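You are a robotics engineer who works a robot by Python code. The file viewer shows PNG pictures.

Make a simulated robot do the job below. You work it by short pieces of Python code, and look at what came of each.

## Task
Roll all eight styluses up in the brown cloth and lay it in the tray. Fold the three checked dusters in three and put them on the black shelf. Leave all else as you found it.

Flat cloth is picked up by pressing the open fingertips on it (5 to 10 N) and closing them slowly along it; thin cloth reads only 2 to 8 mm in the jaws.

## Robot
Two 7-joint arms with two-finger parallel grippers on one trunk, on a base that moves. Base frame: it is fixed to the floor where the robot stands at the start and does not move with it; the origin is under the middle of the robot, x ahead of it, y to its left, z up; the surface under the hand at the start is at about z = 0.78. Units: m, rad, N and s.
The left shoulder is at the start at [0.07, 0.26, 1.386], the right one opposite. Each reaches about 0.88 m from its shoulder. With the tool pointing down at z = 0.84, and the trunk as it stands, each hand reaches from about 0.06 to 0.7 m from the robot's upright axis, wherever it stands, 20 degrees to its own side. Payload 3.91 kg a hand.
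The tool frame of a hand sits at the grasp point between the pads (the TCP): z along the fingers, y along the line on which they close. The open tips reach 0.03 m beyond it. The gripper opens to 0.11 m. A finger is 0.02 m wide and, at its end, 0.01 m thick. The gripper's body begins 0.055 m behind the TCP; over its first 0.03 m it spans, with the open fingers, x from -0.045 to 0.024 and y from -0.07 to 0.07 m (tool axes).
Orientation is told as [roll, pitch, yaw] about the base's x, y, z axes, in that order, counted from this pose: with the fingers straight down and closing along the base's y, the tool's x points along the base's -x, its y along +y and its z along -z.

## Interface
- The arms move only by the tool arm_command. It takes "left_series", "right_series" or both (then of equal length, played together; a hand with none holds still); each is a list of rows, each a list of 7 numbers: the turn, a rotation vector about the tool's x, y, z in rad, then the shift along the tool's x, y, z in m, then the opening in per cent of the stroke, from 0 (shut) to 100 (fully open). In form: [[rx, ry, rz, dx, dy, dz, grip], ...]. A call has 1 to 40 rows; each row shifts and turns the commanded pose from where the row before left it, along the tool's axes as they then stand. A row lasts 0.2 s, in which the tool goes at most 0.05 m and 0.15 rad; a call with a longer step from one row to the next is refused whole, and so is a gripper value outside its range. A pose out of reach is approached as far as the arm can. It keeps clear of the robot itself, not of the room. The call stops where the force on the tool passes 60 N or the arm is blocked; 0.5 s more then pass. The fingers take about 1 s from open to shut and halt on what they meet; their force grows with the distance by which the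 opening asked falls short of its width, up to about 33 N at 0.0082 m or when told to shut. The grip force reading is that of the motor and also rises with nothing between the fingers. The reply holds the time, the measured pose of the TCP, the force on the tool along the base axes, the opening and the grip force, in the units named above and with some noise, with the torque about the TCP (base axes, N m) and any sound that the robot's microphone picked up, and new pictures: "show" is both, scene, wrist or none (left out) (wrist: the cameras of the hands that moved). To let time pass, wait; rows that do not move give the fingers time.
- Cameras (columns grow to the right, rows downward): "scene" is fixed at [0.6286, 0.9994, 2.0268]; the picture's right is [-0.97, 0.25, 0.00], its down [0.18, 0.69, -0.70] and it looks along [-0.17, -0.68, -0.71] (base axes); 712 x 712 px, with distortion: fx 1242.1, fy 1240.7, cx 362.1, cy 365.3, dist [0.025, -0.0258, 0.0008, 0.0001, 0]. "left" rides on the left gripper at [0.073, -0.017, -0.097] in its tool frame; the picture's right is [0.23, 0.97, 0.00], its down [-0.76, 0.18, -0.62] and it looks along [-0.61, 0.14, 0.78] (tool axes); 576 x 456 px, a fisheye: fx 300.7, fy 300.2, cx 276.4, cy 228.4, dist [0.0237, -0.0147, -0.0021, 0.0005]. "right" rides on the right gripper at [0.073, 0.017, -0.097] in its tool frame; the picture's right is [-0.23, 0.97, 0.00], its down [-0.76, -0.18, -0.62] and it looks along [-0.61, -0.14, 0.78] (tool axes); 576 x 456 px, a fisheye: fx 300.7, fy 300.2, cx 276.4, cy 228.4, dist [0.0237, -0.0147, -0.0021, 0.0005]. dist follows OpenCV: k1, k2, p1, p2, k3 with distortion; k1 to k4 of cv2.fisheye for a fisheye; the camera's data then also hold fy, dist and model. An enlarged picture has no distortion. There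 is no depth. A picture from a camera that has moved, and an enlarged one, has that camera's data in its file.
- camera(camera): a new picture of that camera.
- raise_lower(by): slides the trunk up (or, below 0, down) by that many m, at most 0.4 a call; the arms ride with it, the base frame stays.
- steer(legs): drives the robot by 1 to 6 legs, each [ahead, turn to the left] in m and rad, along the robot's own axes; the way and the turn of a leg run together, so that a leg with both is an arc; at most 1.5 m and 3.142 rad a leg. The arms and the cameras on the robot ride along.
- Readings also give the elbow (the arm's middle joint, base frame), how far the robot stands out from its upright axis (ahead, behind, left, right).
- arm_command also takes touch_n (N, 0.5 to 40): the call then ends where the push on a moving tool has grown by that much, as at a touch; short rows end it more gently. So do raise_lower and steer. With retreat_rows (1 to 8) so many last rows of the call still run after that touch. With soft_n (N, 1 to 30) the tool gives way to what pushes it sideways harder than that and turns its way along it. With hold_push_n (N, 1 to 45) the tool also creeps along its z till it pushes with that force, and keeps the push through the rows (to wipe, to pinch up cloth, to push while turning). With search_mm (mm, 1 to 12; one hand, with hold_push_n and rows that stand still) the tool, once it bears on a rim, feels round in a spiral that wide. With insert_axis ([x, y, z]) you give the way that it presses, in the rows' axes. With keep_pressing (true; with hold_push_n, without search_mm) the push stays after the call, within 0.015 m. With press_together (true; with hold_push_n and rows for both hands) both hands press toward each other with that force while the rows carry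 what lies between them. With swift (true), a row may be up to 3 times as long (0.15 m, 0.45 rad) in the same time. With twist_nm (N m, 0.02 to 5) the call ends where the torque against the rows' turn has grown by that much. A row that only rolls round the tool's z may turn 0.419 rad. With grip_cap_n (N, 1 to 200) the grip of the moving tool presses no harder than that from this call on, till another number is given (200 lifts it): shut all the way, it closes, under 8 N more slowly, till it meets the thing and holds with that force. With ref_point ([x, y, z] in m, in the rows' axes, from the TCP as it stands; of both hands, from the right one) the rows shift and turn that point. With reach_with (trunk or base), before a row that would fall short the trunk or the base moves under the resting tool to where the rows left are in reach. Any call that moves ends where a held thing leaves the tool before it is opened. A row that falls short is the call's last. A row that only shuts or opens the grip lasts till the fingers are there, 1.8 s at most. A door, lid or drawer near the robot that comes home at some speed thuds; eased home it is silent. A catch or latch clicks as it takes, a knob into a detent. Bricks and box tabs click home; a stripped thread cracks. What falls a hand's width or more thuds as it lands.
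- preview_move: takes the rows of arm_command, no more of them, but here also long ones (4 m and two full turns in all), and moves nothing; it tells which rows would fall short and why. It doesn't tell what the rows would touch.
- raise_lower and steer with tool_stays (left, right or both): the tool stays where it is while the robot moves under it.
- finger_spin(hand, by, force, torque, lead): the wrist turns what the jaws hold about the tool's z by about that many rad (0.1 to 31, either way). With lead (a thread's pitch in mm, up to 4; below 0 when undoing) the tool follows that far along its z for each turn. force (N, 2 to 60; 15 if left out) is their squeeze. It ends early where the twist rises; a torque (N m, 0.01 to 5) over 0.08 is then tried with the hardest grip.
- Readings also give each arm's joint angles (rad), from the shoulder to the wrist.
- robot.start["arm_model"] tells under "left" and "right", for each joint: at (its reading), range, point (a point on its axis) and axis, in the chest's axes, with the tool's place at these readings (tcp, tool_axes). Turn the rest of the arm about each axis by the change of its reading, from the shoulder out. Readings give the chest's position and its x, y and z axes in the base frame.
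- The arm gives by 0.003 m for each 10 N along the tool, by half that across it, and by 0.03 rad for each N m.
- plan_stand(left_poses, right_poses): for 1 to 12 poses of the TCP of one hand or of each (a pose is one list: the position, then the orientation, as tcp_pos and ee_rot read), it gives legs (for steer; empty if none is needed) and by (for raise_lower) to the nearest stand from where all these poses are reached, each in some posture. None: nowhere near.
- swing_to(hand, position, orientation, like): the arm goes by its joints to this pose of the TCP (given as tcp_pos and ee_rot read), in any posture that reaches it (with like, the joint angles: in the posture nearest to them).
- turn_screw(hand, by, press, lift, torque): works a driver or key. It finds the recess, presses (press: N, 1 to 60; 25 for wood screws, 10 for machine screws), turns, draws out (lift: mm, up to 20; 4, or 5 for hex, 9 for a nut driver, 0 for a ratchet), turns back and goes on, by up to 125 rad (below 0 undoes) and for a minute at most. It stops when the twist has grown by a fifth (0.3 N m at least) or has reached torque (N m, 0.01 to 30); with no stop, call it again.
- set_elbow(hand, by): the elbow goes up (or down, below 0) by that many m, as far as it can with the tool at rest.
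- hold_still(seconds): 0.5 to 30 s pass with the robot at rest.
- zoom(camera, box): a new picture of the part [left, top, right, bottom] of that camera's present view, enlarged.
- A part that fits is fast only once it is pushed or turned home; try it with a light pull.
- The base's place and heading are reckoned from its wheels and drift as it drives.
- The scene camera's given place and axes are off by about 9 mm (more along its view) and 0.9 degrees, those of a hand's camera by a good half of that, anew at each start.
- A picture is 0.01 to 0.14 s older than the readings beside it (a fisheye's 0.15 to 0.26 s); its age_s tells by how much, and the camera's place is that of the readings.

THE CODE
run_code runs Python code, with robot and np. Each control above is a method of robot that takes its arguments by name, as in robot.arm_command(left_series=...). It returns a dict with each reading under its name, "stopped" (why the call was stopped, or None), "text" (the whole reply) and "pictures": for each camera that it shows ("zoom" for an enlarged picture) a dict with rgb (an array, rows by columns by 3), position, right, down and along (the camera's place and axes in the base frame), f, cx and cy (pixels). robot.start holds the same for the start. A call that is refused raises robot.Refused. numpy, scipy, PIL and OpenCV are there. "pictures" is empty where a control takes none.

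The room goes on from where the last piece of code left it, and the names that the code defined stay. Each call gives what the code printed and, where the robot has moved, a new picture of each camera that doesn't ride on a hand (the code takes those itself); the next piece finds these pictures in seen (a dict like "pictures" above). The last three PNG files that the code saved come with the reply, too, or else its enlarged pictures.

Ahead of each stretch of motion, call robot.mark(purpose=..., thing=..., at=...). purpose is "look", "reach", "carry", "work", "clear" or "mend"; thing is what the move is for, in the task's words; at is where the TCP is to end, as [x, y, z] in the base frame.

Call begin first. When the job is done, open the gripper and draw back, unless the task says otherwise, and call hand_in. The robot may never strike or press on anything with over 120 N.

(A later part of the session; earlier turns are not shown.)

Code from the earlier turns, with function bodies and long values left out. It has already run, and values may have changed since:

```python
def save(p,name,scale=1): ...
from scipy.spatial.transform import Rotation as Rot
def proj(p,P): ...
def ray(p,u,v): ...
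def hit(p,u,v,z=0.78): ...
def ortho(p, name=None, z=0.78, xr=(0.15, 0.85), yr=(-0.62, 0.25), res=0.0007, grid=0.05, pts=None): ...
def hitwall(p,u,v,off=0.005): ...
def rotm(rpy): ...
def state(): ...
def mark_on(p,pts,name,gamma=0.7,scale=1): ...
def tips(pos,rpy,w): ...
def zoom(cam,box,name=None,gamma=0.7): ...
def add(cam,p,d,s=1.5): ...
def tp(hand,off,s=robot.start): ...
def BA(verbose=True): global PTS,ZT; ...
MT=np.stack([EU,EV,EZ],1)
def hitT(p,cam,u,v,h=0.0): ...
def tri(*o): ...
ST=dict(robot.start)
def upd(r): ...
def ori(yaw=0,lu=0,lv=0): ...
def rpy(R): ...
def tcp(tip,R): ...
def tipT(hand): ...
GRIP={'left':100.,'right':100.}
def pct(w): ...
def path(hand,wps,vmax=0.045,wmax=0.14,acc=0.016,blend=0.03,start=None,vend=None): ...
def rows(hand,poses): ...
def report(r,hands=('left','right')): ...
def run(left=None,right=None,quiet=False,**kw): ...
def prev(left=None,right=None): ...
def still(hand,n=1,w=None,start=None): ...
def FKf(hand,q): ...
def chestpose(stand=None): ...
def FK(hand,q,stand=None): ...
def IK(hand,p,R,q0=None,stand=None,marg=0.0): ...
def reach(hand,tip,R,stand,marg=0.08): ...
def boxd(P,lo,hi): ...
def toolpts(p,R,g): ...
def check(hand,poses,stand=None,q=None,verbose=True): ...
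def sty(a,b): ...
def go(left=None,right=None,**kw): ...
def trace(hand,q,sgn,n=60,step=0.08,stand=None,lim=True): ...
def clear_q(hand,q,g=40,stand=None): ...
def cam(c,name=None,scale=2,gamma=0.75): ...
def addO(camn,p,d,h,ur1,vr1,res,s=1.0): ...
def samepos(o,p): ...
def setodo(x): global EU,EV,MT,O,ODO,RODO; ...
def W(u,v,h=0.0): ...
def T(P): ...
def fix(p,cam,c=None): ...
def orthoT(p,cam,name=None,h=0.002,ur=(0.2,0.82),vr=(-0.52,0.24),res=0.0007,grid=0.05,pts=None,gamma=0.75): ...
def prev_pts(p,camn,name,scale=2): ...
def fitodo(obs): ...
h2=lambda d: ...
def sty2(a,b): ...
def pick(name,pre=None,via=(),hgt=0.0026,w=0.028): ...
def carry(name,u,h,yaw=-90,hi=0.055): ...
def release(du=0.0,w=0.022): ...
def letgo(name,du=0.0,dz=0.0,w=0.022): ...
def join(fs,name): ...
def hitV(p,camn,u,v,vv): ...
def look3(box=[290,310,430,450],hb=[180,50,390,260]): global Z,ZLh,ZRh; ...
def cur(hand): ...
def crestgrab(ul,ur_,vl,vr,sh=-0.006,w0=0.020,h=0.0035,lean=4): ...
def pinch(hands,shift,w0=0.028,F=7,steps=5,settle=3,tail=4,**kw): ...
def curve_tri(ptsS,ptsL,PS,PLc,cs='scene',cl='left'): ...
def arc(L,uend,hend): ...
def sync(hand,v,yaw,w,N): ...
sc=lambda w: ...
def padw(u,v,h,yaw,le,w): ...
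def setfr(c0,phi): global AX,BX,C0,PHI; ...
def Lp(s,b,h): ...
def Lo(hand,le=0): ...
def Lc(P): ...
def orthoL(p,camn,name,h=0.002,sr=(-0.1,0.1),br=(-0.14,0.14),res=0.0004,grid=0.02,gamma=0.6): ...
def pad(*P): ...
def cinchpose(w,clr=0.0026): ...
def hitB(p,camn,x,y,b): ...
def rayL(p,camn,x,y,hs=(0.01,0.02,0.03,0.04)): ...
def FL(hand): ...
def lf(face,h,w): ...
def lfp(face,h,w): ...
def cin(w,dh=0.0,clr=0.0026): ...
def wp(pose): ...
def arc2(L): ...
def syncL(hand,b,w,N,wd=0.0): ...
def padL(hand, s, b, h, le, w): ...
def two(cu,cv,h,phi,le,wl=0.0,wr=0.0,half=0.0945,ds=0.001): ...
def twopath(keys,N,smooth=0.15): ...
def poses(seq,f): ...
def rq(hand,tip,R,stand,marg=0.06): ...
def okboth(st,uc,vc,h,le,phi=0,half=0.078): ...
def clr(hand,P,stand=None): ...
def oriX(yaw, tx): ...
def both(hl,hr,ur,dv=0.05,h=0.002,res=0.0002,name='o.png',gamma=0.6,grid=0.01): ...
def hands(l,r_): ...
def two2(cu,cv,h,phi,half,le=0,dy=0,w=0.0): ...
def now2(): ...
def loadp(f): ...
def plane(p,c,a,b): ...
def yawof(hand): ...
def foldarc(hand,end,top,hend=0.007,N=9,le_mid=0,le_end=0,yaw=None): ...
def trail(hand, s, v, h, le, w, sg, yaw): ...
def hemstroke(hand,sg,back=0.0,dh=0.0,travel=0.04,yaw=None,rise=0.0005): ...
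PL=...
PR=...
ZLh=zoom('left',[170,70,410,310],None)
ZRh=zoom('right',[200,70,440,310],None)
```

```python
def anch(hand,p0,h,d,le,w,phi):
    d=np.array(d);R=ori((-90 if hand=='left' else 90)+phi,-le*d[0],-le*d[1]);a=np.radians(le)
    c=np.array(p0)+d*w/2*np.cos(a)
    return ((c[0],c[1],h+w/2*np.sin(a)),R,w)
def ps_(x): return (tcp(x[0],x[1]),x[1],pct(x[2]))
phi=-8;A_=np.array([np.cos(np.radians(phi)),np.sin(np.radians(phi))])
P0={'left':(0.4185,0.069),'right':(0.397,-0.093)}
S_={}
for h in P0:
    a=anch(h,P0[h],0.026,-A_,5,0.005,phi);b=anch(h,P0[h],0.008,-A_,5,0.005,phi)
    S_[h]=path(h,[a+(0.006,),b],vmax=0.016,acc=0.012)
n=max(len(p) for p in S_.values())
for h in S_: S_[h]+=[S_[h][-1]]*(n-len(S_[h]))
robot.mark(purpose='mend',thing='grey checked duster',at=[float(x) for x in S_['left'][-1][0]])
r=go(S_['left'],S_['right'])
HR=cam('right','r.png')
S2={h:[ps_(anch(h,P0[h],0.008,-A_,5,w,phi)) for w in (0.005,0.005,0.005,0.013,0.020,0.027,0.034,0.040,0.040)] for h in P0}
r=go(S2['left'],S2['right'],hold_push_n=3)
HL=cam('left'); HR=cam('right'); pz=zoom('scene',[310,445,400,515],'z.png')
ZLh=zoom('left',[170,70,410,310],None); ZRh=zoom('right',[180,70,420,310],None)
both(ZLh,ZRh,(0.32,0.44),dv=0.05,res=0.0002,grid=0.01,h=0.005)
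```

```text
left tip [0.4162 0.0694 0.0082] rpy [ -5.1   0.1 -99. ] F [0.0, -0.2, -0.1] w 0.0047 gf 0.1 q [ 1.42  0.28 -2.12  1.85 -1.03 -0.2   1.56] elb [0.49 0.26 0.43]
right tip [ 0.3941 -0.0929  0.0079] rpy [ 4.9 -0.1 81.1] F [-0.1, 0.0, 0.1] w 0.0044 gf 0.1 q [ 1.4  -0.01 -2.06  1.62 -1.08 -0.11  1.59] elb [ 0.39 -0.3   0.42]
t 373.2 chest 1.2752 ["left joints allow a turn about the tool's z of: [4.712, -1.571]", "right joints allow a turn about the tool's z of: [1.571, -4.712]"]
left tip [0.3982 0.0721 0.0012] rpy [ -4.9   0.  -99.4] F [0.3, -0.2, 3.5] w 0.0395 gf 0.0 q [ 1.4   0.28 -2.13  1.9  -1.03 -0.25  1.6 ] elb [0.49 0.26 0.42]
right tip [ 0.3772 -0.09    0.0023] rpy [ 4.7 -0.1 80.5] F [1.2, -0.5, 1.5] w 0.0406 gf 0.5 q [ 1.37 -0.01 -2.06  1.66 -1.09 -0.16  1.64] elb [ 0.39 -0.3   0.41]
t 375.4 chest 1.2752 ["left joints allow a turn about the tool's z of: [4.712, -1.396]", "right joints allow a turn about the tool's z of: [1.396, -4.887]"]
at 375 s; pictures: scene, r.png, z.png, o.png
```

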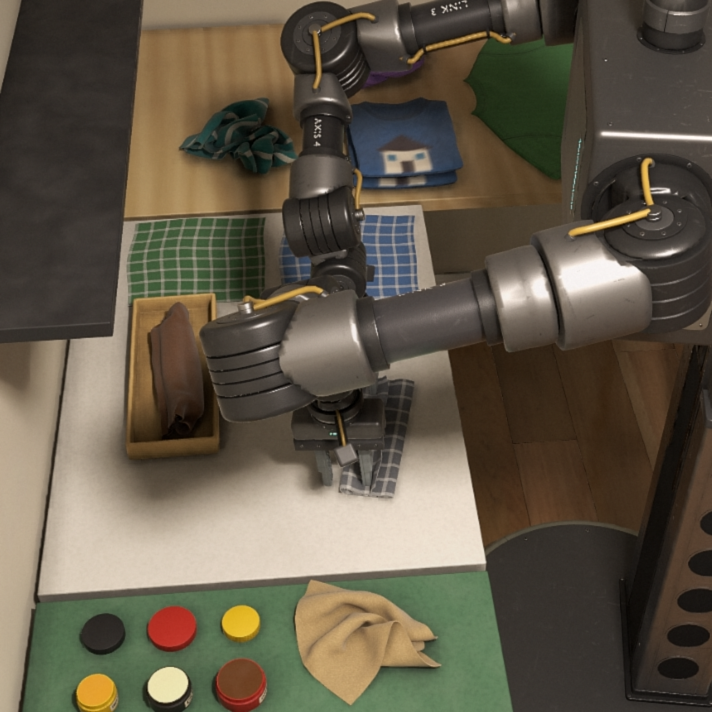

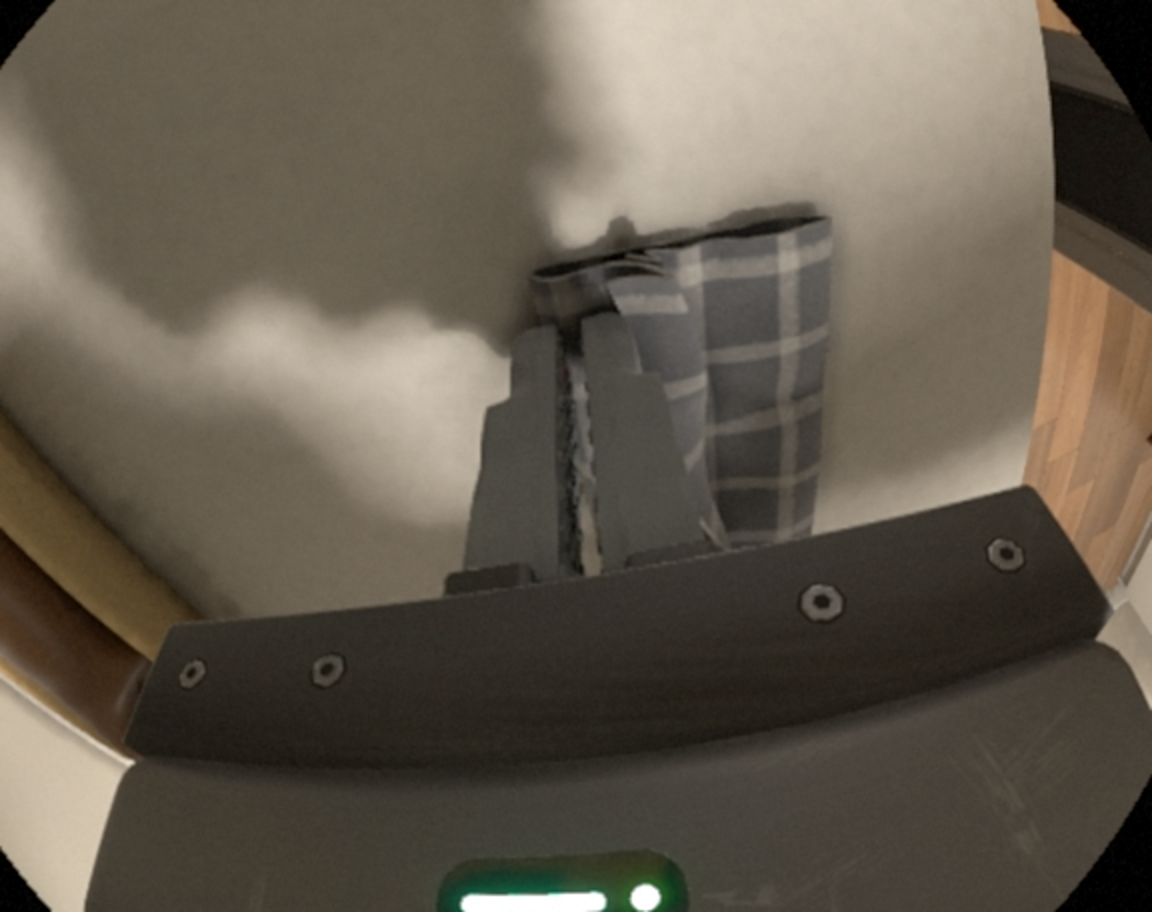

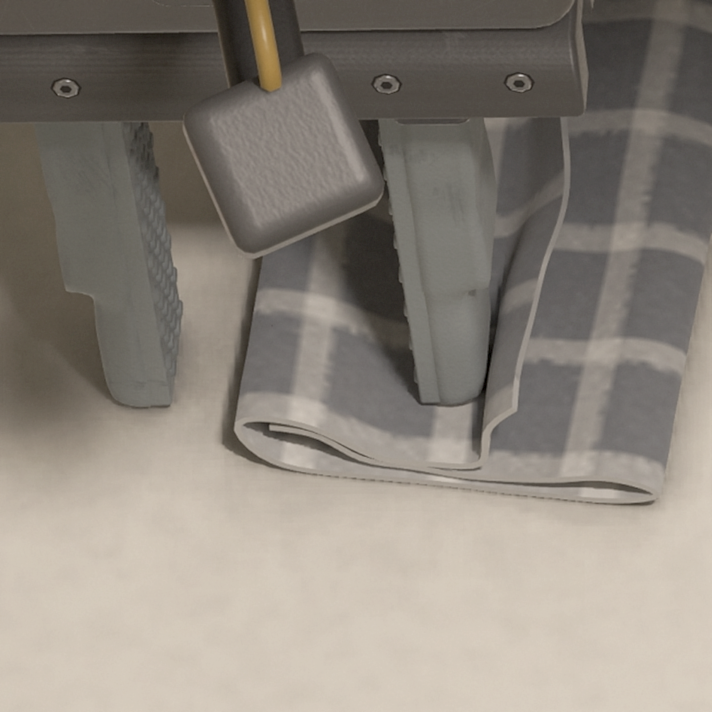

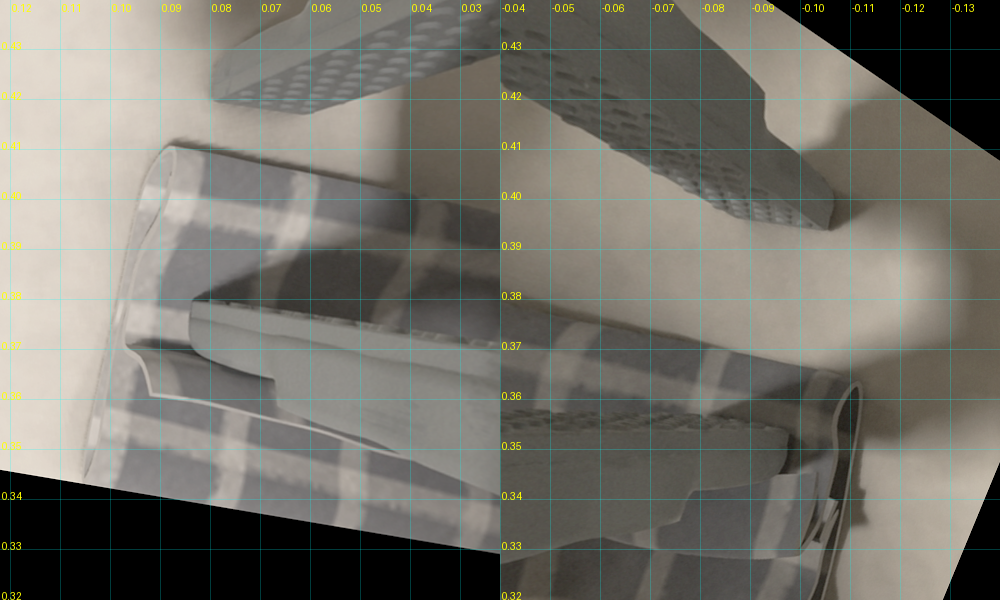

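```python
def anch2(hand,p0,h,d,dh,w,phi):
    # pinning finger: inner face at p0, its contact (0.007 behind) at height h; the other finger is dh higher
    le=np.degrees(np.arcsin(dh/(0.007+w)));return anch(hand,p0,h+0.007*np.sin(np.radians(le)),d,le,w,phi)
phi=-13;A_=np.array([np.cos(np.radians(phi)),np.sin(np.radians(phi))])
P0={'left':(0.3935,0.069),'right':(0.356,-0.090)}
S_={}
for h in P0:
    t=tipT(h);up=((t[0],t[1],0.014),None,0.036,0.008)
    a=anch2(h,P0[h],0.017,-A_,0.002,0.006,phi);b=anch2(h,P0[h],0.005,-A_,0.003,0.004,phi)
    S_[h]=path(h,[up,a+(0.006,),b],vmax=0.012,acc=0.012)
n=max(len(p) for p in S_.values())+1
for h in S_: S_[h]+=[S_[h][-1]]*(n-len(S_[h]))
robot.mark(purpose='mend',thing='grey checked duster',at=[float(x) for x in S_['left'][-1][0]])
r=go(S_['left'],S_['right'])
pz=zoom('scene',[320,445,410,515],'z.png')
ZLh=zoom('left',[170,70,410,310],None); ZRh=zoom('right',[180,70,420,310],'zr.png',gamma=0.5)
both(ZLh,ZRh,(0.29,0.42),dv=0.05,res=0.0002,grid=0.01,h=0.004)
```

```text
left tip [0.3907 0.0692 0.0076] rpy [ -15.9   -0.2 -104.1] F [0.2, -0.2, 0.1] w 0.0052 gf 0.0 q [ 1.4   0.26 -2.11  1.76 -1.06  0.01  1.43] elb [0.49 0.25 0.42]
right tip [ 0.3534 -0.089   0.0066] rpy [15.9  0.1 75.7] F [0.0, -0.4, -0.3] w 0.0039 gf 0.0 q [ 1.35  0.02 -2.02  1.6  -1.11  0.04  1.63] elb [ 0.39 -0.31  0.4 ]
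t 377.3 chest 1.2751 ["left joints allow a turn about the tool's z of: [4.538, -1.571]", "right joints allow a turn about the tool's z of: [1.396, -4.887]"]
at 377 s; pictures: scene, z.png, zr.png, o.png
```

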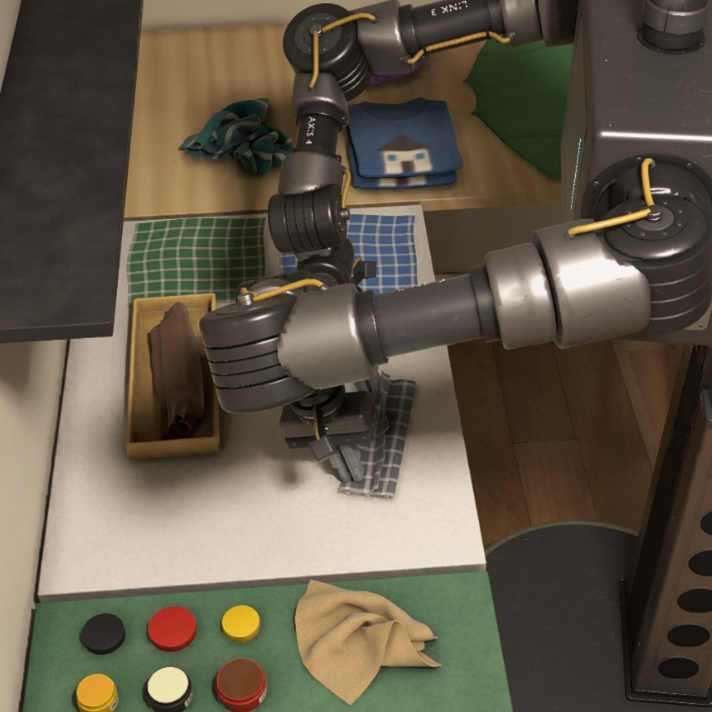

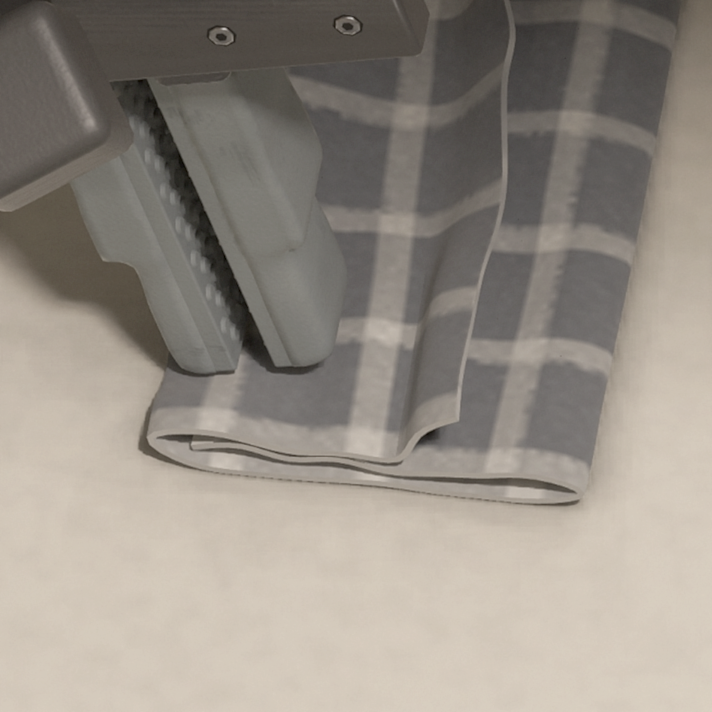

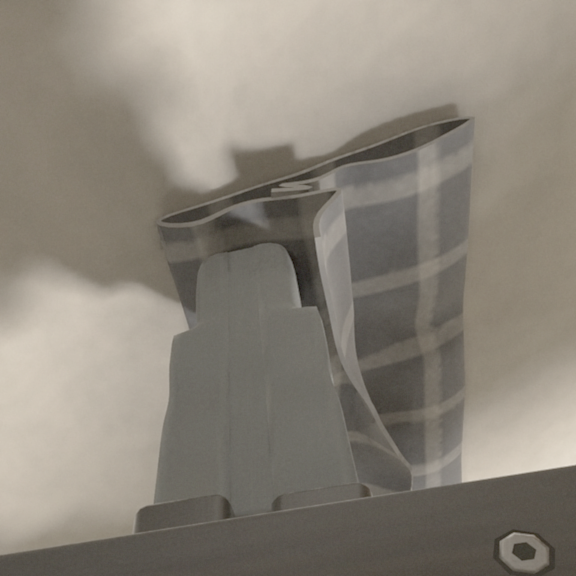

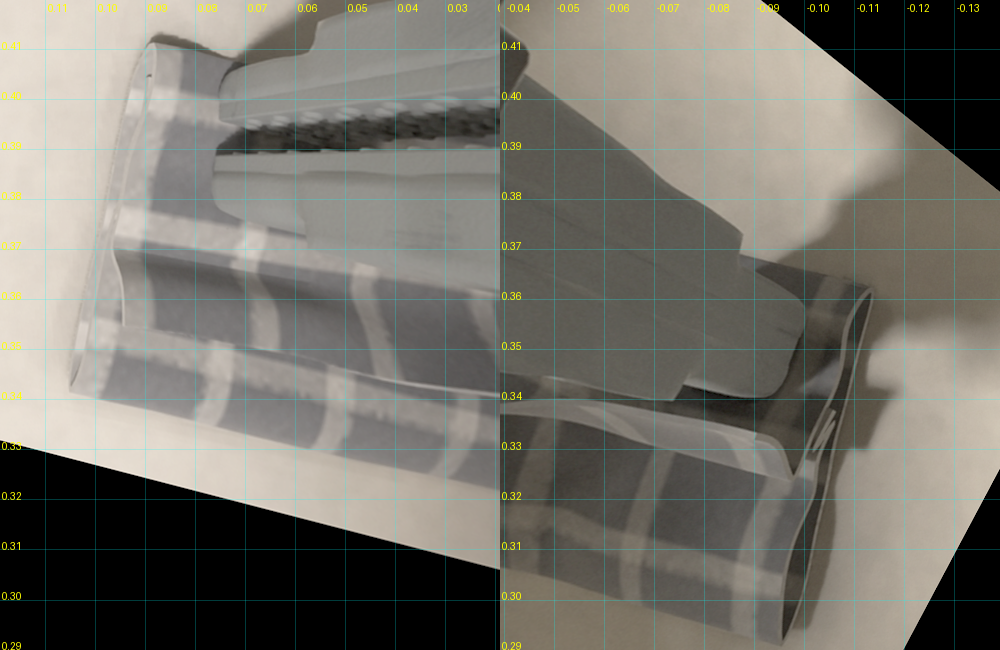

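```python
S2={h:[ps_(anch2(h,P0[h],0.005,-A_,dh,w,phi)) for w,dh in ((0.004,0.003),)*3+((0.012,0.004),(0.018,0.0042),(0.024,0.0042),(0.031,0.0042),(0.038,0.004),(0.038,0.004))] for h in P0}
r=go(S2['left'],S2['right'],hold_push_n=4)
pz=zoom('scene',[320,445,410,515],'z.png')
ZLh=zoom('left',[170,70,410,310],None); ZRh=zoom('right',[180,70,420,310],'zr.png',gamma=0.5)
both(ZLh,ZRh,(0.28,0.42),dv=0.05,res=0.0002,grid=0.01,h=0.004)
```

```text
left tip [0.3744 0.0735 0.0043] rpy [  -5.     0.  -104.3] F [0.3, -0.6, 1.9] w 0.038 gf 0.9 q [ 1.39  0.27 -2.13  1.97 -1.06 -0.3   1.59] elb [0.49 0.25 0.41]
right tip [ 0.337  -0.0859  0.0045] rpy [ 5.  -0.2 75.8] F [0.1, -0.2, 0.9] w 0.0377 gf 0.0 q [ 1.34  0.   -2.04  1.8  -1.13 -0.25  1.83] elb [ 0.39 -0.31  0.4 ]
t 379.4 chest 1.2751 ["left joints allow a turn about the tool's z of: [4.712, -1.396]", "right joints allow a turn about the tool's z of: [1.222, -5.061]"]
at 379 s; pictures: scene, z.png, zr.png, o.png
```

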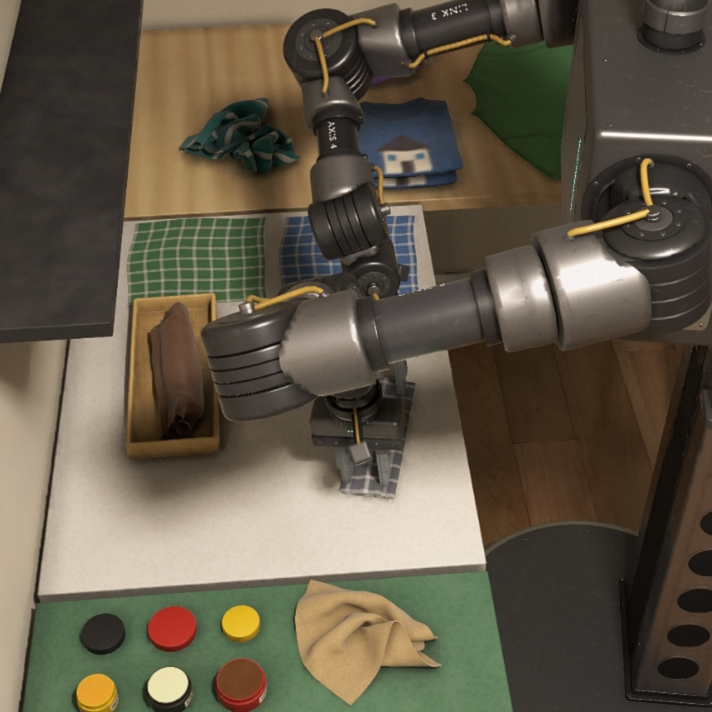

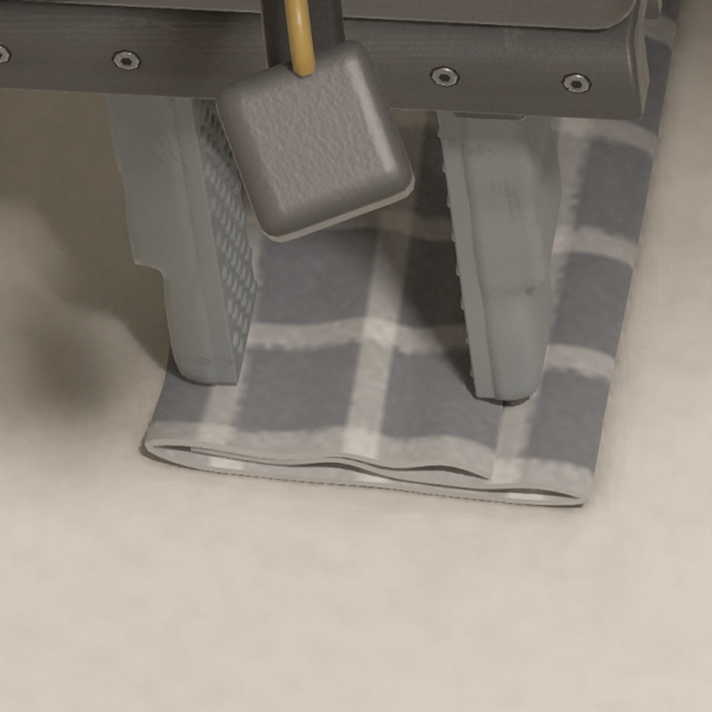

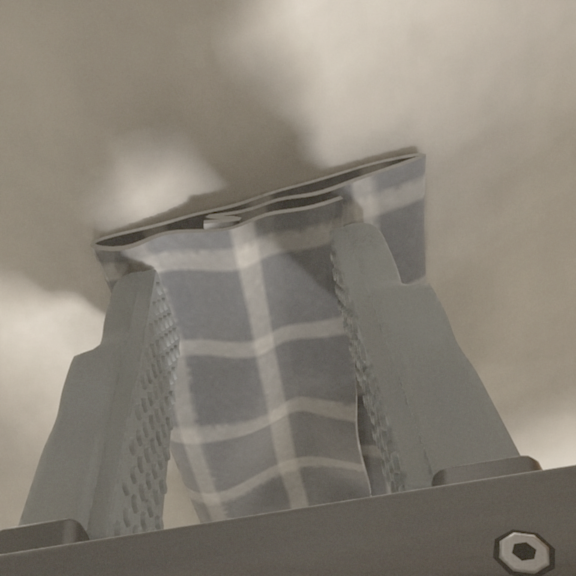

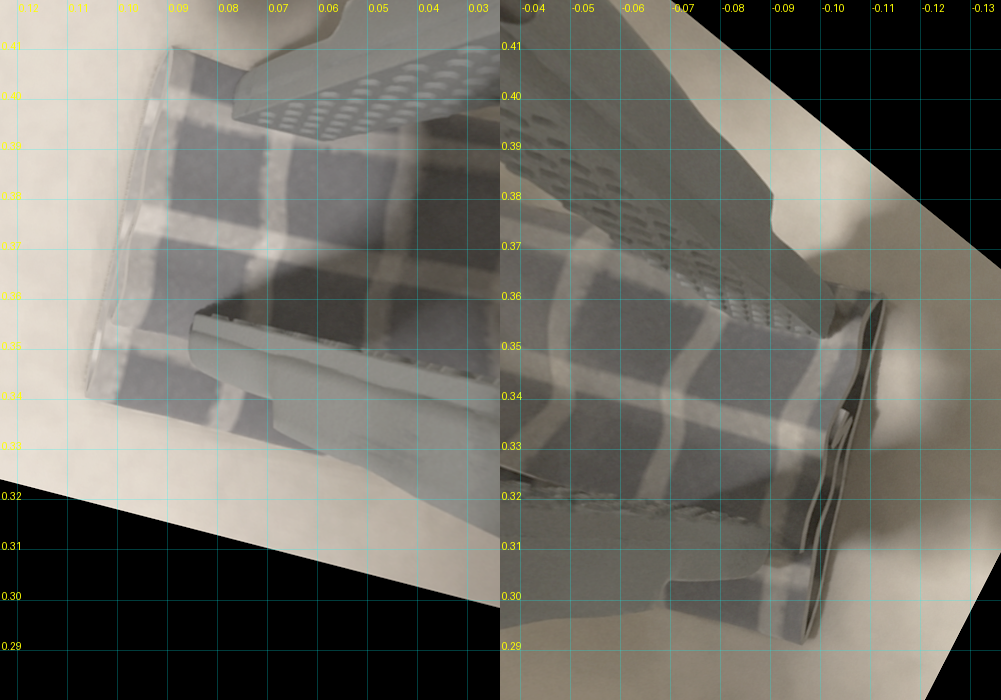

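```python
def gather(phi,le1=1.0,F=6,w0=None,steps=(0.8,0.6,0.42,0.26),tail=4):
    S={}
    for h in ('left','right'):
        t=tipT(h);w=ST[h+'_grip_width'] if w0 is None else w0
        A=np.array([np.cos(np.radians(phi)),np.sin(np.radians(phi))]);R0=cur(h)[1]
        R1=ori((-90 if h=='left' else 90)+phi,le1*A[0],le1*A[1]);R2=ori((-90 if h=='left' else 90)+phi)
        Rm=R0@Rot.from_rotvec(Rot.from_matrix(R0.T@R1).as_rotvec()*0.6).as_matrix()
        P=[(tcp((t[0],t[1],t[2]-0.0005),Rm),Rm,GRIP[h])]+[(tcp((t[0],t[1],t[2]-0.001),R1),R1,GRIP[h])]*3
        P+=[(tcp((t[0],t[1],t[2]-0.001),R1),R1,pct(w*s)) for s in steps]+[(tcp((t[0],t[1],t[2]-0.001),R1),R1,0.0)]*(1+tail)
        S[h]=P
    return go(S['left'],S['right'],hold_push_n=F,grip_cap_n=200)
robot.mark(purpose='reach',thing='grey checked duster',at=[float(x) for x in cur('left')[0]])
r=gather(-13)
pz=zoom('scene',[320,445,410,515],'z.png')
zoom('left',[210,90,360,240],'zl.png',gamma=0.8);zoom('right',[210,80,360,230],'zr.png',gamma=0.5);
```

```text
left tip [0.3739 0.0735 0.0008] rpy [  -0.9    0.1 -104. ] F [-0.2, -1.5, 6.0] w 0.0044 gf 33.1 q [ 1.38  0.26 -2.14  2.01 -1.07 -0.4   1.64] elb [0.48 0.25 0.41]
right tip [ 0.3363 -0.0857  0.0002] rpy [ 1.1 -0.2 75.8] F [0.9, 0.4, 5.7] w 0.0088 gf 28.3 q [ 1.34 -0.02 -2.06  1.83 -1.15 -0.33  1.89] elb [ 0.39 -0.3   0.39]
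t 384.2 chest 1.2752 ["left joints allow a turn about the tool's z of: [4.712, -1.396]", "right joints allow a turn about the tool's z of: [1.222, -5.061]"]
at 385 s; pictures: scene, z.png, zl.png, zr.png
```

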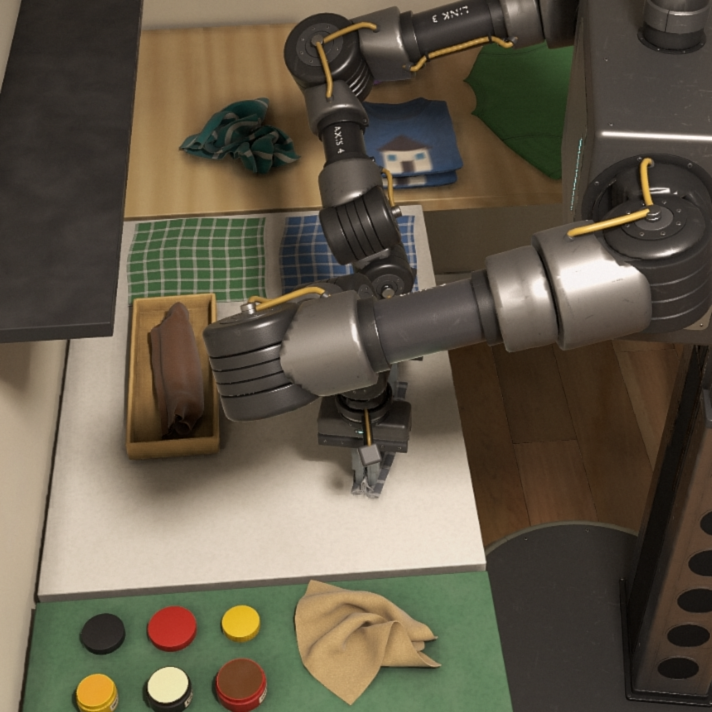

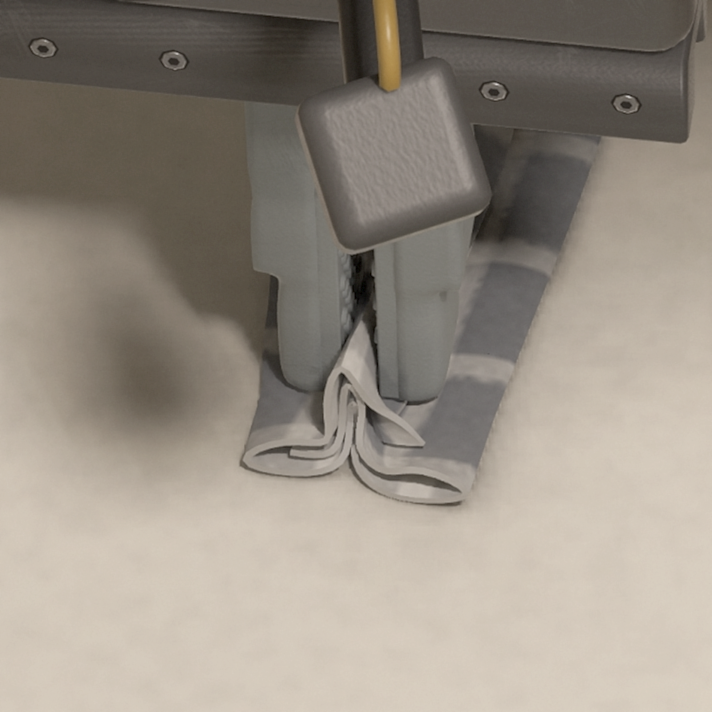

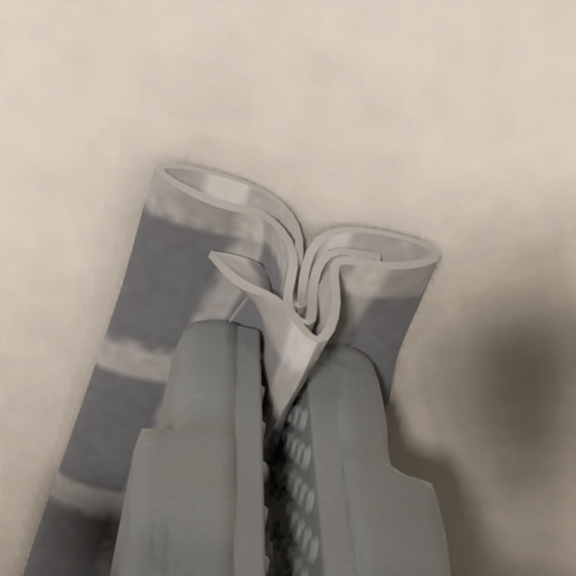

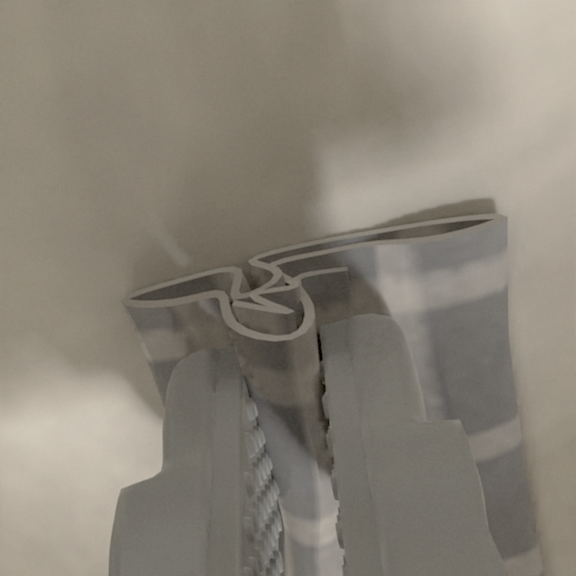

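```python
k0=now2();print(k0)
st=(0,0,-10.8+0.0,1.425)
c=cur('left')[0]
robot.mark(purpose='carry',thing='grey checked duster',at=[float(c[0]),float(c[1]),float(c[2]+0.15)])
r=upd(robot.raise_lower(by=0.15));report(r)
pz=zoom('scene',[300,330,440,470],'z.png')
HL=cam('left','l.png');HR=cam('right','r.png')
k0=now2()
seq=twopath([(k0[0],k0[1],k0[2],k0[3],k0[4],0),(0.39,-0.04,0.30,-8,k0[4],-3),(0.45,-0.085,0.44,-3,k0[4],-12),(0.52,-0.104,0.485,0,k0[4],-20)],12)
PL,PR=poses(seq,two2);pad(PL,PR)
check('left',PL);check('right',PR);prev(PL,PR)
for le in (0,-2,-4):
    s2=twopath([(0.52,-0.104,0.485,0,k0[4],-20),(0.63,-0.104,0.48,0,k0[4],-8),(0.668,-0.104,0.46,0,k0[4],le),(0.668,-0.104,0.435,0,k0[4],le)],10)
    a,b=poses(s2,two2);check('left',PL+a);check('right',PR+b);prev(PL+a,PR+b)
```

```text
(np.float64(0.3551095517241504), np.float64(-0.006113786056248897), np.float64(0.000497777351921469), -13.273002835652488, np.float64(0.08181078960359561))
left tip [0.3748 0.0738 0.1507] rpy [  -1.     0.2 -104.1] F [0.1, -0.5, -0.2] w 0.0044 gf 32.8 q [ 1.38  0.26 -2.14  2.01 -1.07 -0.4   1.64] elb [0.48 0.25 0.56]
right tip [ 0.3369 -0.0858  0.1495] rpy [ 1.2 -0.1 75.8] F [0.1, 0.3, -0.1] w 0.0086 gf 27.9 q [ 1.33 -0.02 -2.06  1.83 -1.15 -0.33  1.89] elb [ 0.39 -0.3   0.54]
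t 387.4 chest 1.4237 []
left 13 {'shelf': 0.1103, 'wall': 0.2193, 'table': 0.1571, 'ik': 0.0001} q end [ 2.09  0.13 -1.82  1.94 -1.35  0.09  1.96]
right 13 {'shelf': 0.1103, 'wall': 0.2414, 'table': 0.1571, 'ik': 0.0001} q end [ 2.01  0.29 -1.77  1.93 -1.32  0.03  1.47]
13 rows: every row is in reach
left 23 {'shelf': 0.0, 'wall': 0.0579, 'table': 0.1571, 'ik': 0.0002} q end [ 1.88 -0.11 -2.2   0.77 -1.32  0.69  1.04]
right 23 {'shelf': 0.0, 'wall': 0.061, 'table': 0.1571, 'ik': 0.005} q end [ 1.86 -0.27 -2.57  0.57 -1.09  1.03  0.8 ]
23 rows: left hand would fall short: row 21 (row 21: the arm would meet the other arm; short by 0.011 m and 0.035 rad; another posture of the arm reaches the last pose; with reach_with the robot looks for a place from which the rows are in reach)
right hand would fall short: row 21, 22, 23 (row 21: joint 3 at its end (1 is at the shoulder); short by 0.009 m and 0.017 rad; another posture of the arm reaches the last pose; with reach_with the robot looks for a place from which the rows are in reach)
left 23 {'shelf': 0.0, 'wall': 0.064, 'table': 0.1571, 'ik': 0.0002} q end [ 1.89 -0.07 -2.15  0.86 -1.3   0.6   1.1 ]
right 23 {'shelf': 0.0, 'wall': 0.064, 'table': 0.1571, 'ik': 0.0002} q end [ 1.81 -0.3  -2.54  0.44 -1.22  1.01  0.66]
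23 rows: every row is in reach
left 23 {'shelf': 0.0, 'wall': 0.0671, 'table': 0.1571, 'ik': 0.0001} q end [ 1.9  -0.04 -2.11  0.94 -1.28  0.53  1.15]
right 23 {'shelf': 0.0, 'wall': 0.0671, 'table': 0.1571, 'ik': 0.0002} q end [ 1.82 -0.25 -2.33  0.5  -1.3   0.8   0.62]
23 rows: every row is in reach
at 387 s; pictures: scene, z.png, l.png, r.png
```

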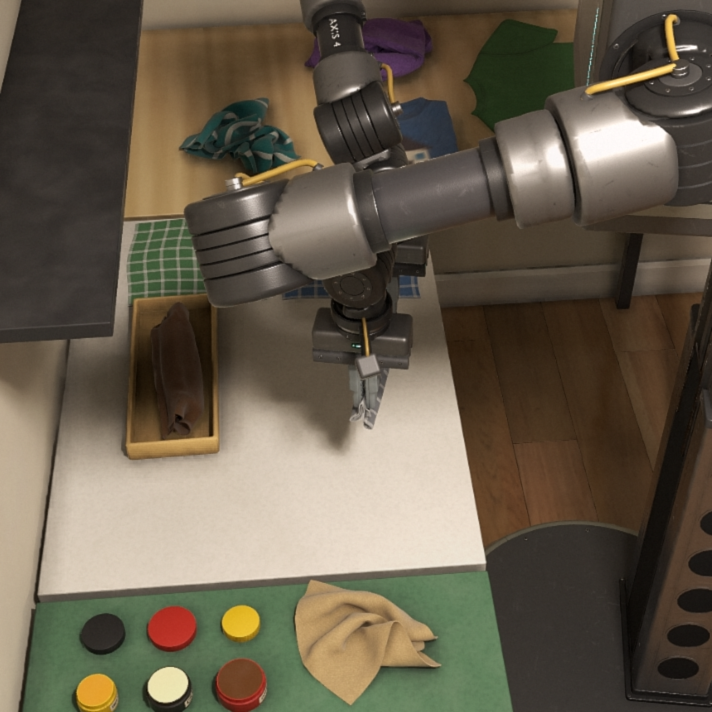

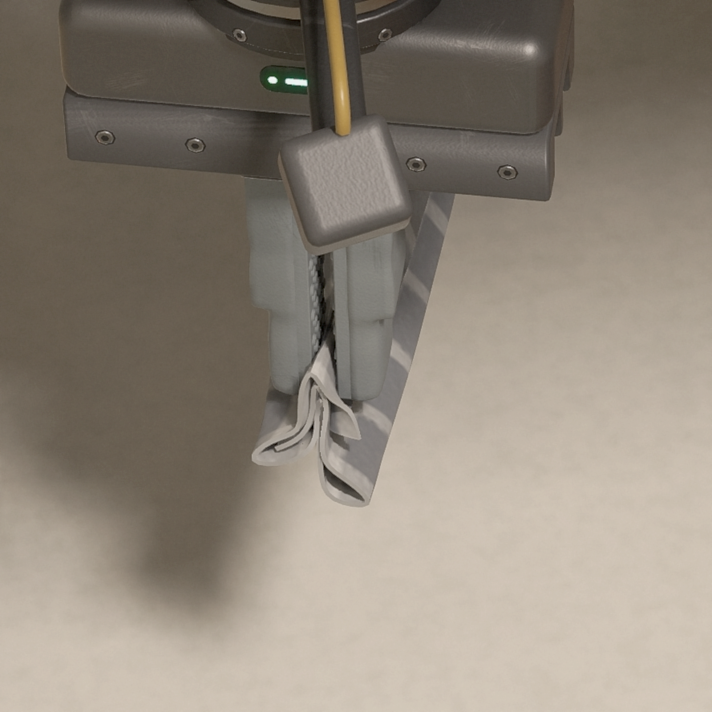

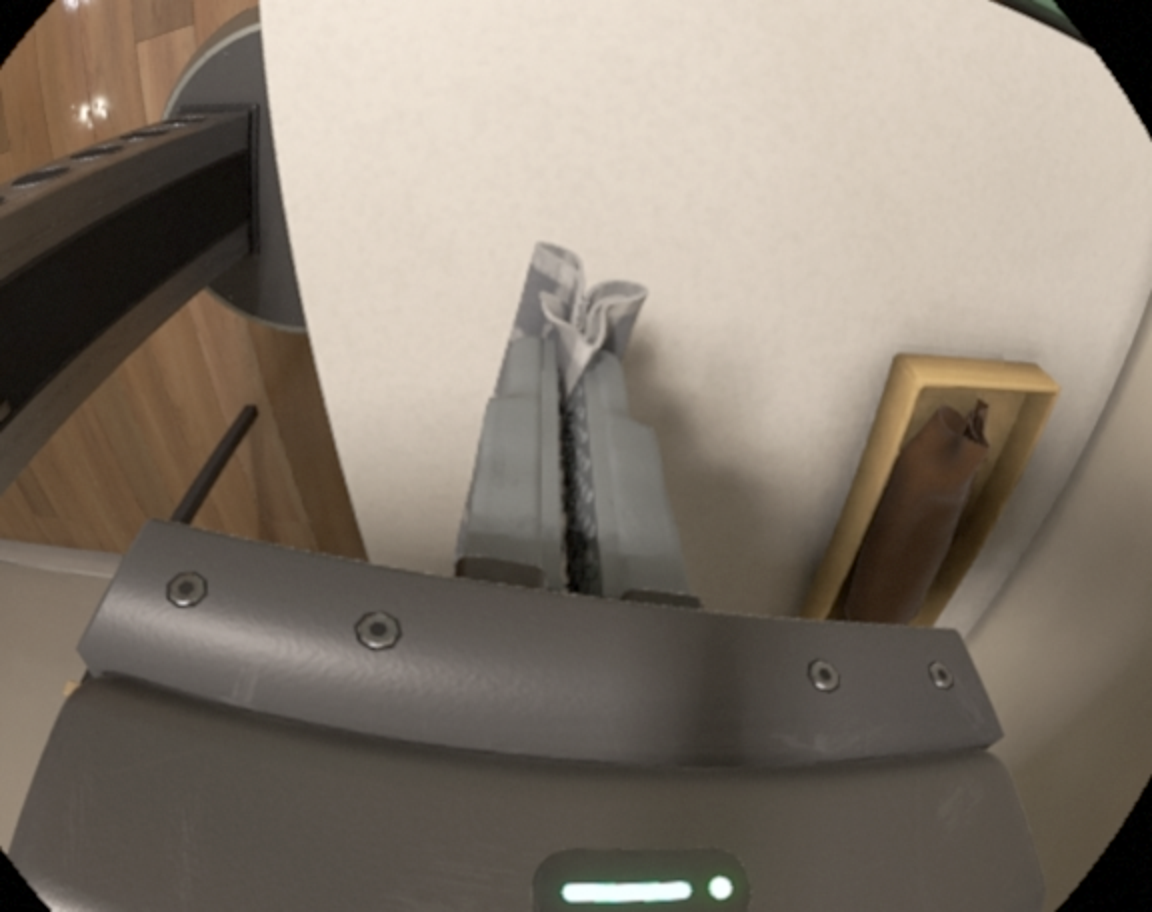

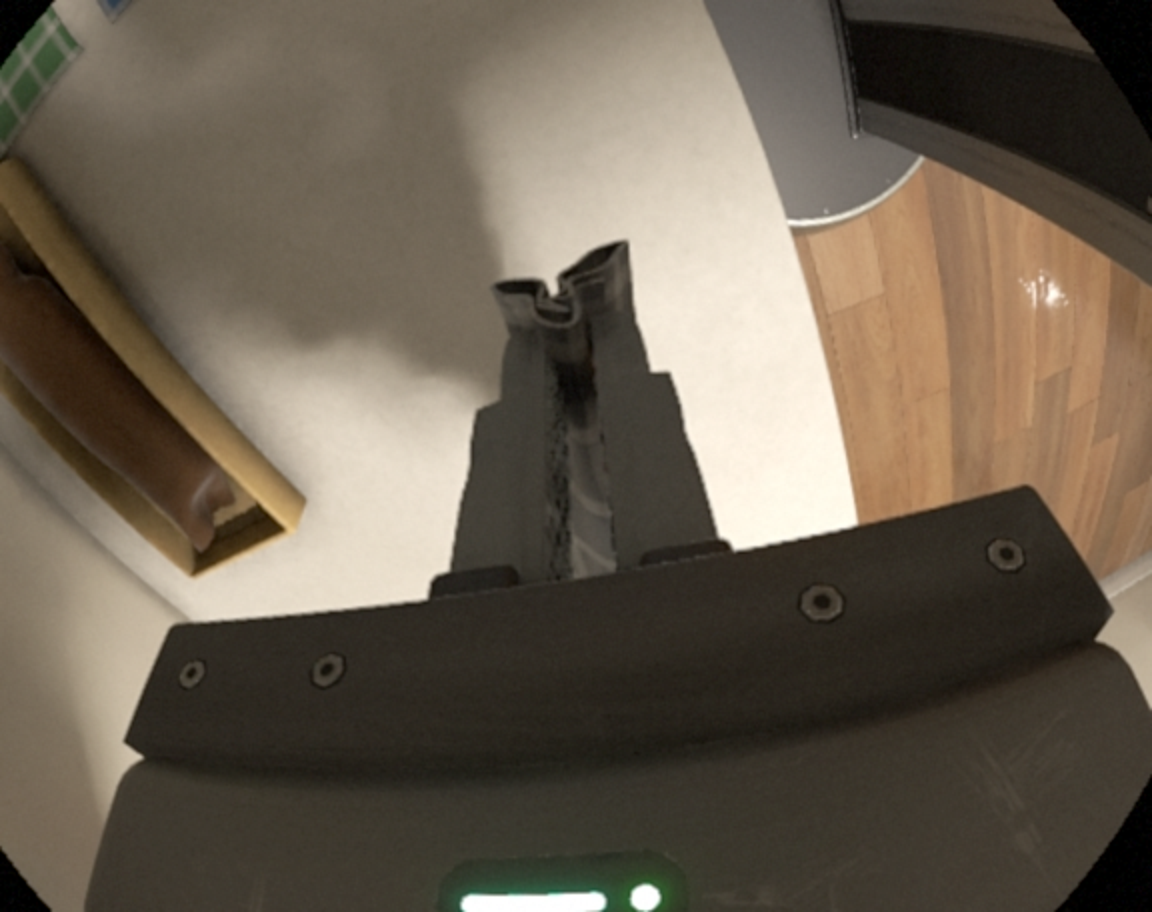

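```python
def minlean(uc,vc,stand=None,half=0.082,h=0.437,marg=0.03):
    out=[]
    for i,hand in enumerate(('left','right')):
        q=np.array({'left':[1.9,0.0,-2.05,1.1,-1.28,0.45,1.2],'right':[1.85,-0.1,-2.05,0.9,-1.28,0.55,0.9]}[hand]);best=None
        for le in (-24,-20,-16,-12,-10,-8,-6,-5,-4,-3,-2,-1,0):
            x=two2(uc,vc,h,0,half,le)[i];q2,e=IK(hand,tcp(x[0],x[1]),x[1],q,stand,marg)
            if e<0.0005 and q2[3]>0.45: best=le;q=q2
            elif best is not None: break
        out.append(best)
    return out
for uc in (0.665,0.675):
    print(uc,[(vc,minlean(uc,vc)) for vc in (-0.06,-0.08,-0.1,-0.12,-0.14,-0.18)])
for hd in (-4,-6,-8,-10,-12):
    print(hd,minlean(0.675,-0.104,(0,0,hd,1.424)))
print(ST['robot x, y, heading'])
```

```text
0.665 [(-0.06, [0, -3]), (-0.08, [0, -2]), (-0.1, [0, -2]), (-0.12, [0, -1]), (-0.14, [0, -1]), (-0.18, [-2, -1])]
0.675 [(-0.06, [0, -5]), (-0.08, [0, -4]), (-0.1, [0, -3]), (-0.12, [0, -3]), (-0.14, [0, -3]), (-0.18, [-4, -3])]
-4 [-3, 0]
-6 [-1, 0]
-8 [0, -1]
-10 [0, -3]
-12 [0, -4]
[-0.0006, -0.0001, -0.364]
at 387 s; pictures: none, as the robot has not moved
```

```python
k0=now2()
seq=twopath([(k0[0],k0[1],k0[2],k0[3],k0[4],1),(0.39,-0.04,0.30,-8,k0[4],-3),(0.45,-0.088,0.44,-3,k0[4],-13),(0.52,-0.11,0.49,0,k0[4],-21)],14)
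PL,PR=poses(seq,two2);pad(PL,PR);pad(PL,PR)
check('left',PL);check('right',PR)
robot.mark(purpose='carry',thing='grey checked duster',at=[float(x) for x in PL[-1][0]])
r=go(PL,PR)
HL=cam('left','l.png',gamma=0.6);HR=cam('right','r.png',gamma=0.6)
for px in ((560,380),(545,400),(570,300)):
    q=fix(HL,'left');d=ray(q,*px)@MT;o=T(np.array(q['position']));print(px,o+d*(0.784-o[0])/d[0])
```

```text
left 16 {'shelf': 0.1127, 'wall': 0.2193, 'table': 0.1552, 'ik': 0.0} q end [ 2.1   0.11 -1.82  1.94 -1.36  0.09  1.97]
right 16 {'shelf': 0.1127, 'wall': 0.2431, 'table': 0.1552, 'ik': 0.0001} q end [ 2.02  0.31 -1.76  1.95 -1.33  0.02  1.47]
left tip [ 0.5201 -0.0288  0.4908] rpy [ 20.8  -0.2 -91.4] F [0.1, -0.5, -0.2] w 0.0044 gf 32.9 q [ 2.18  0.09 -1.93  1.95 -1.22  0.12  1.99] elb [0.43 0.19 0.85]
right tip [ 0.5201 -0.1904  0.4911] rpy [-21.1   0.5  88.9] F [-0.1, 0.7, 0.1] w 0.0044 gf 33.1 q [ 2.11  0.28 -1.9   1.96 -1.2   0.05  1.49] elb [ 0.33 -0.4   0.83]
t 390.9 chest 1.4254 ["left joints allow a turn about the tool's z of: [5.061, -1.047]", "right joints allow a turn about the tool's z of: [1.571, -4.538]"]
(560, 380) [ 0.784  -0.1193  0.6785]
(545, 400) [ 0.784  -0.1479  0.6882]
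(570, 300) [ 0.784  -0.0587  0.6176]
at 391 s; pictures: scene, l.png, r.png
```

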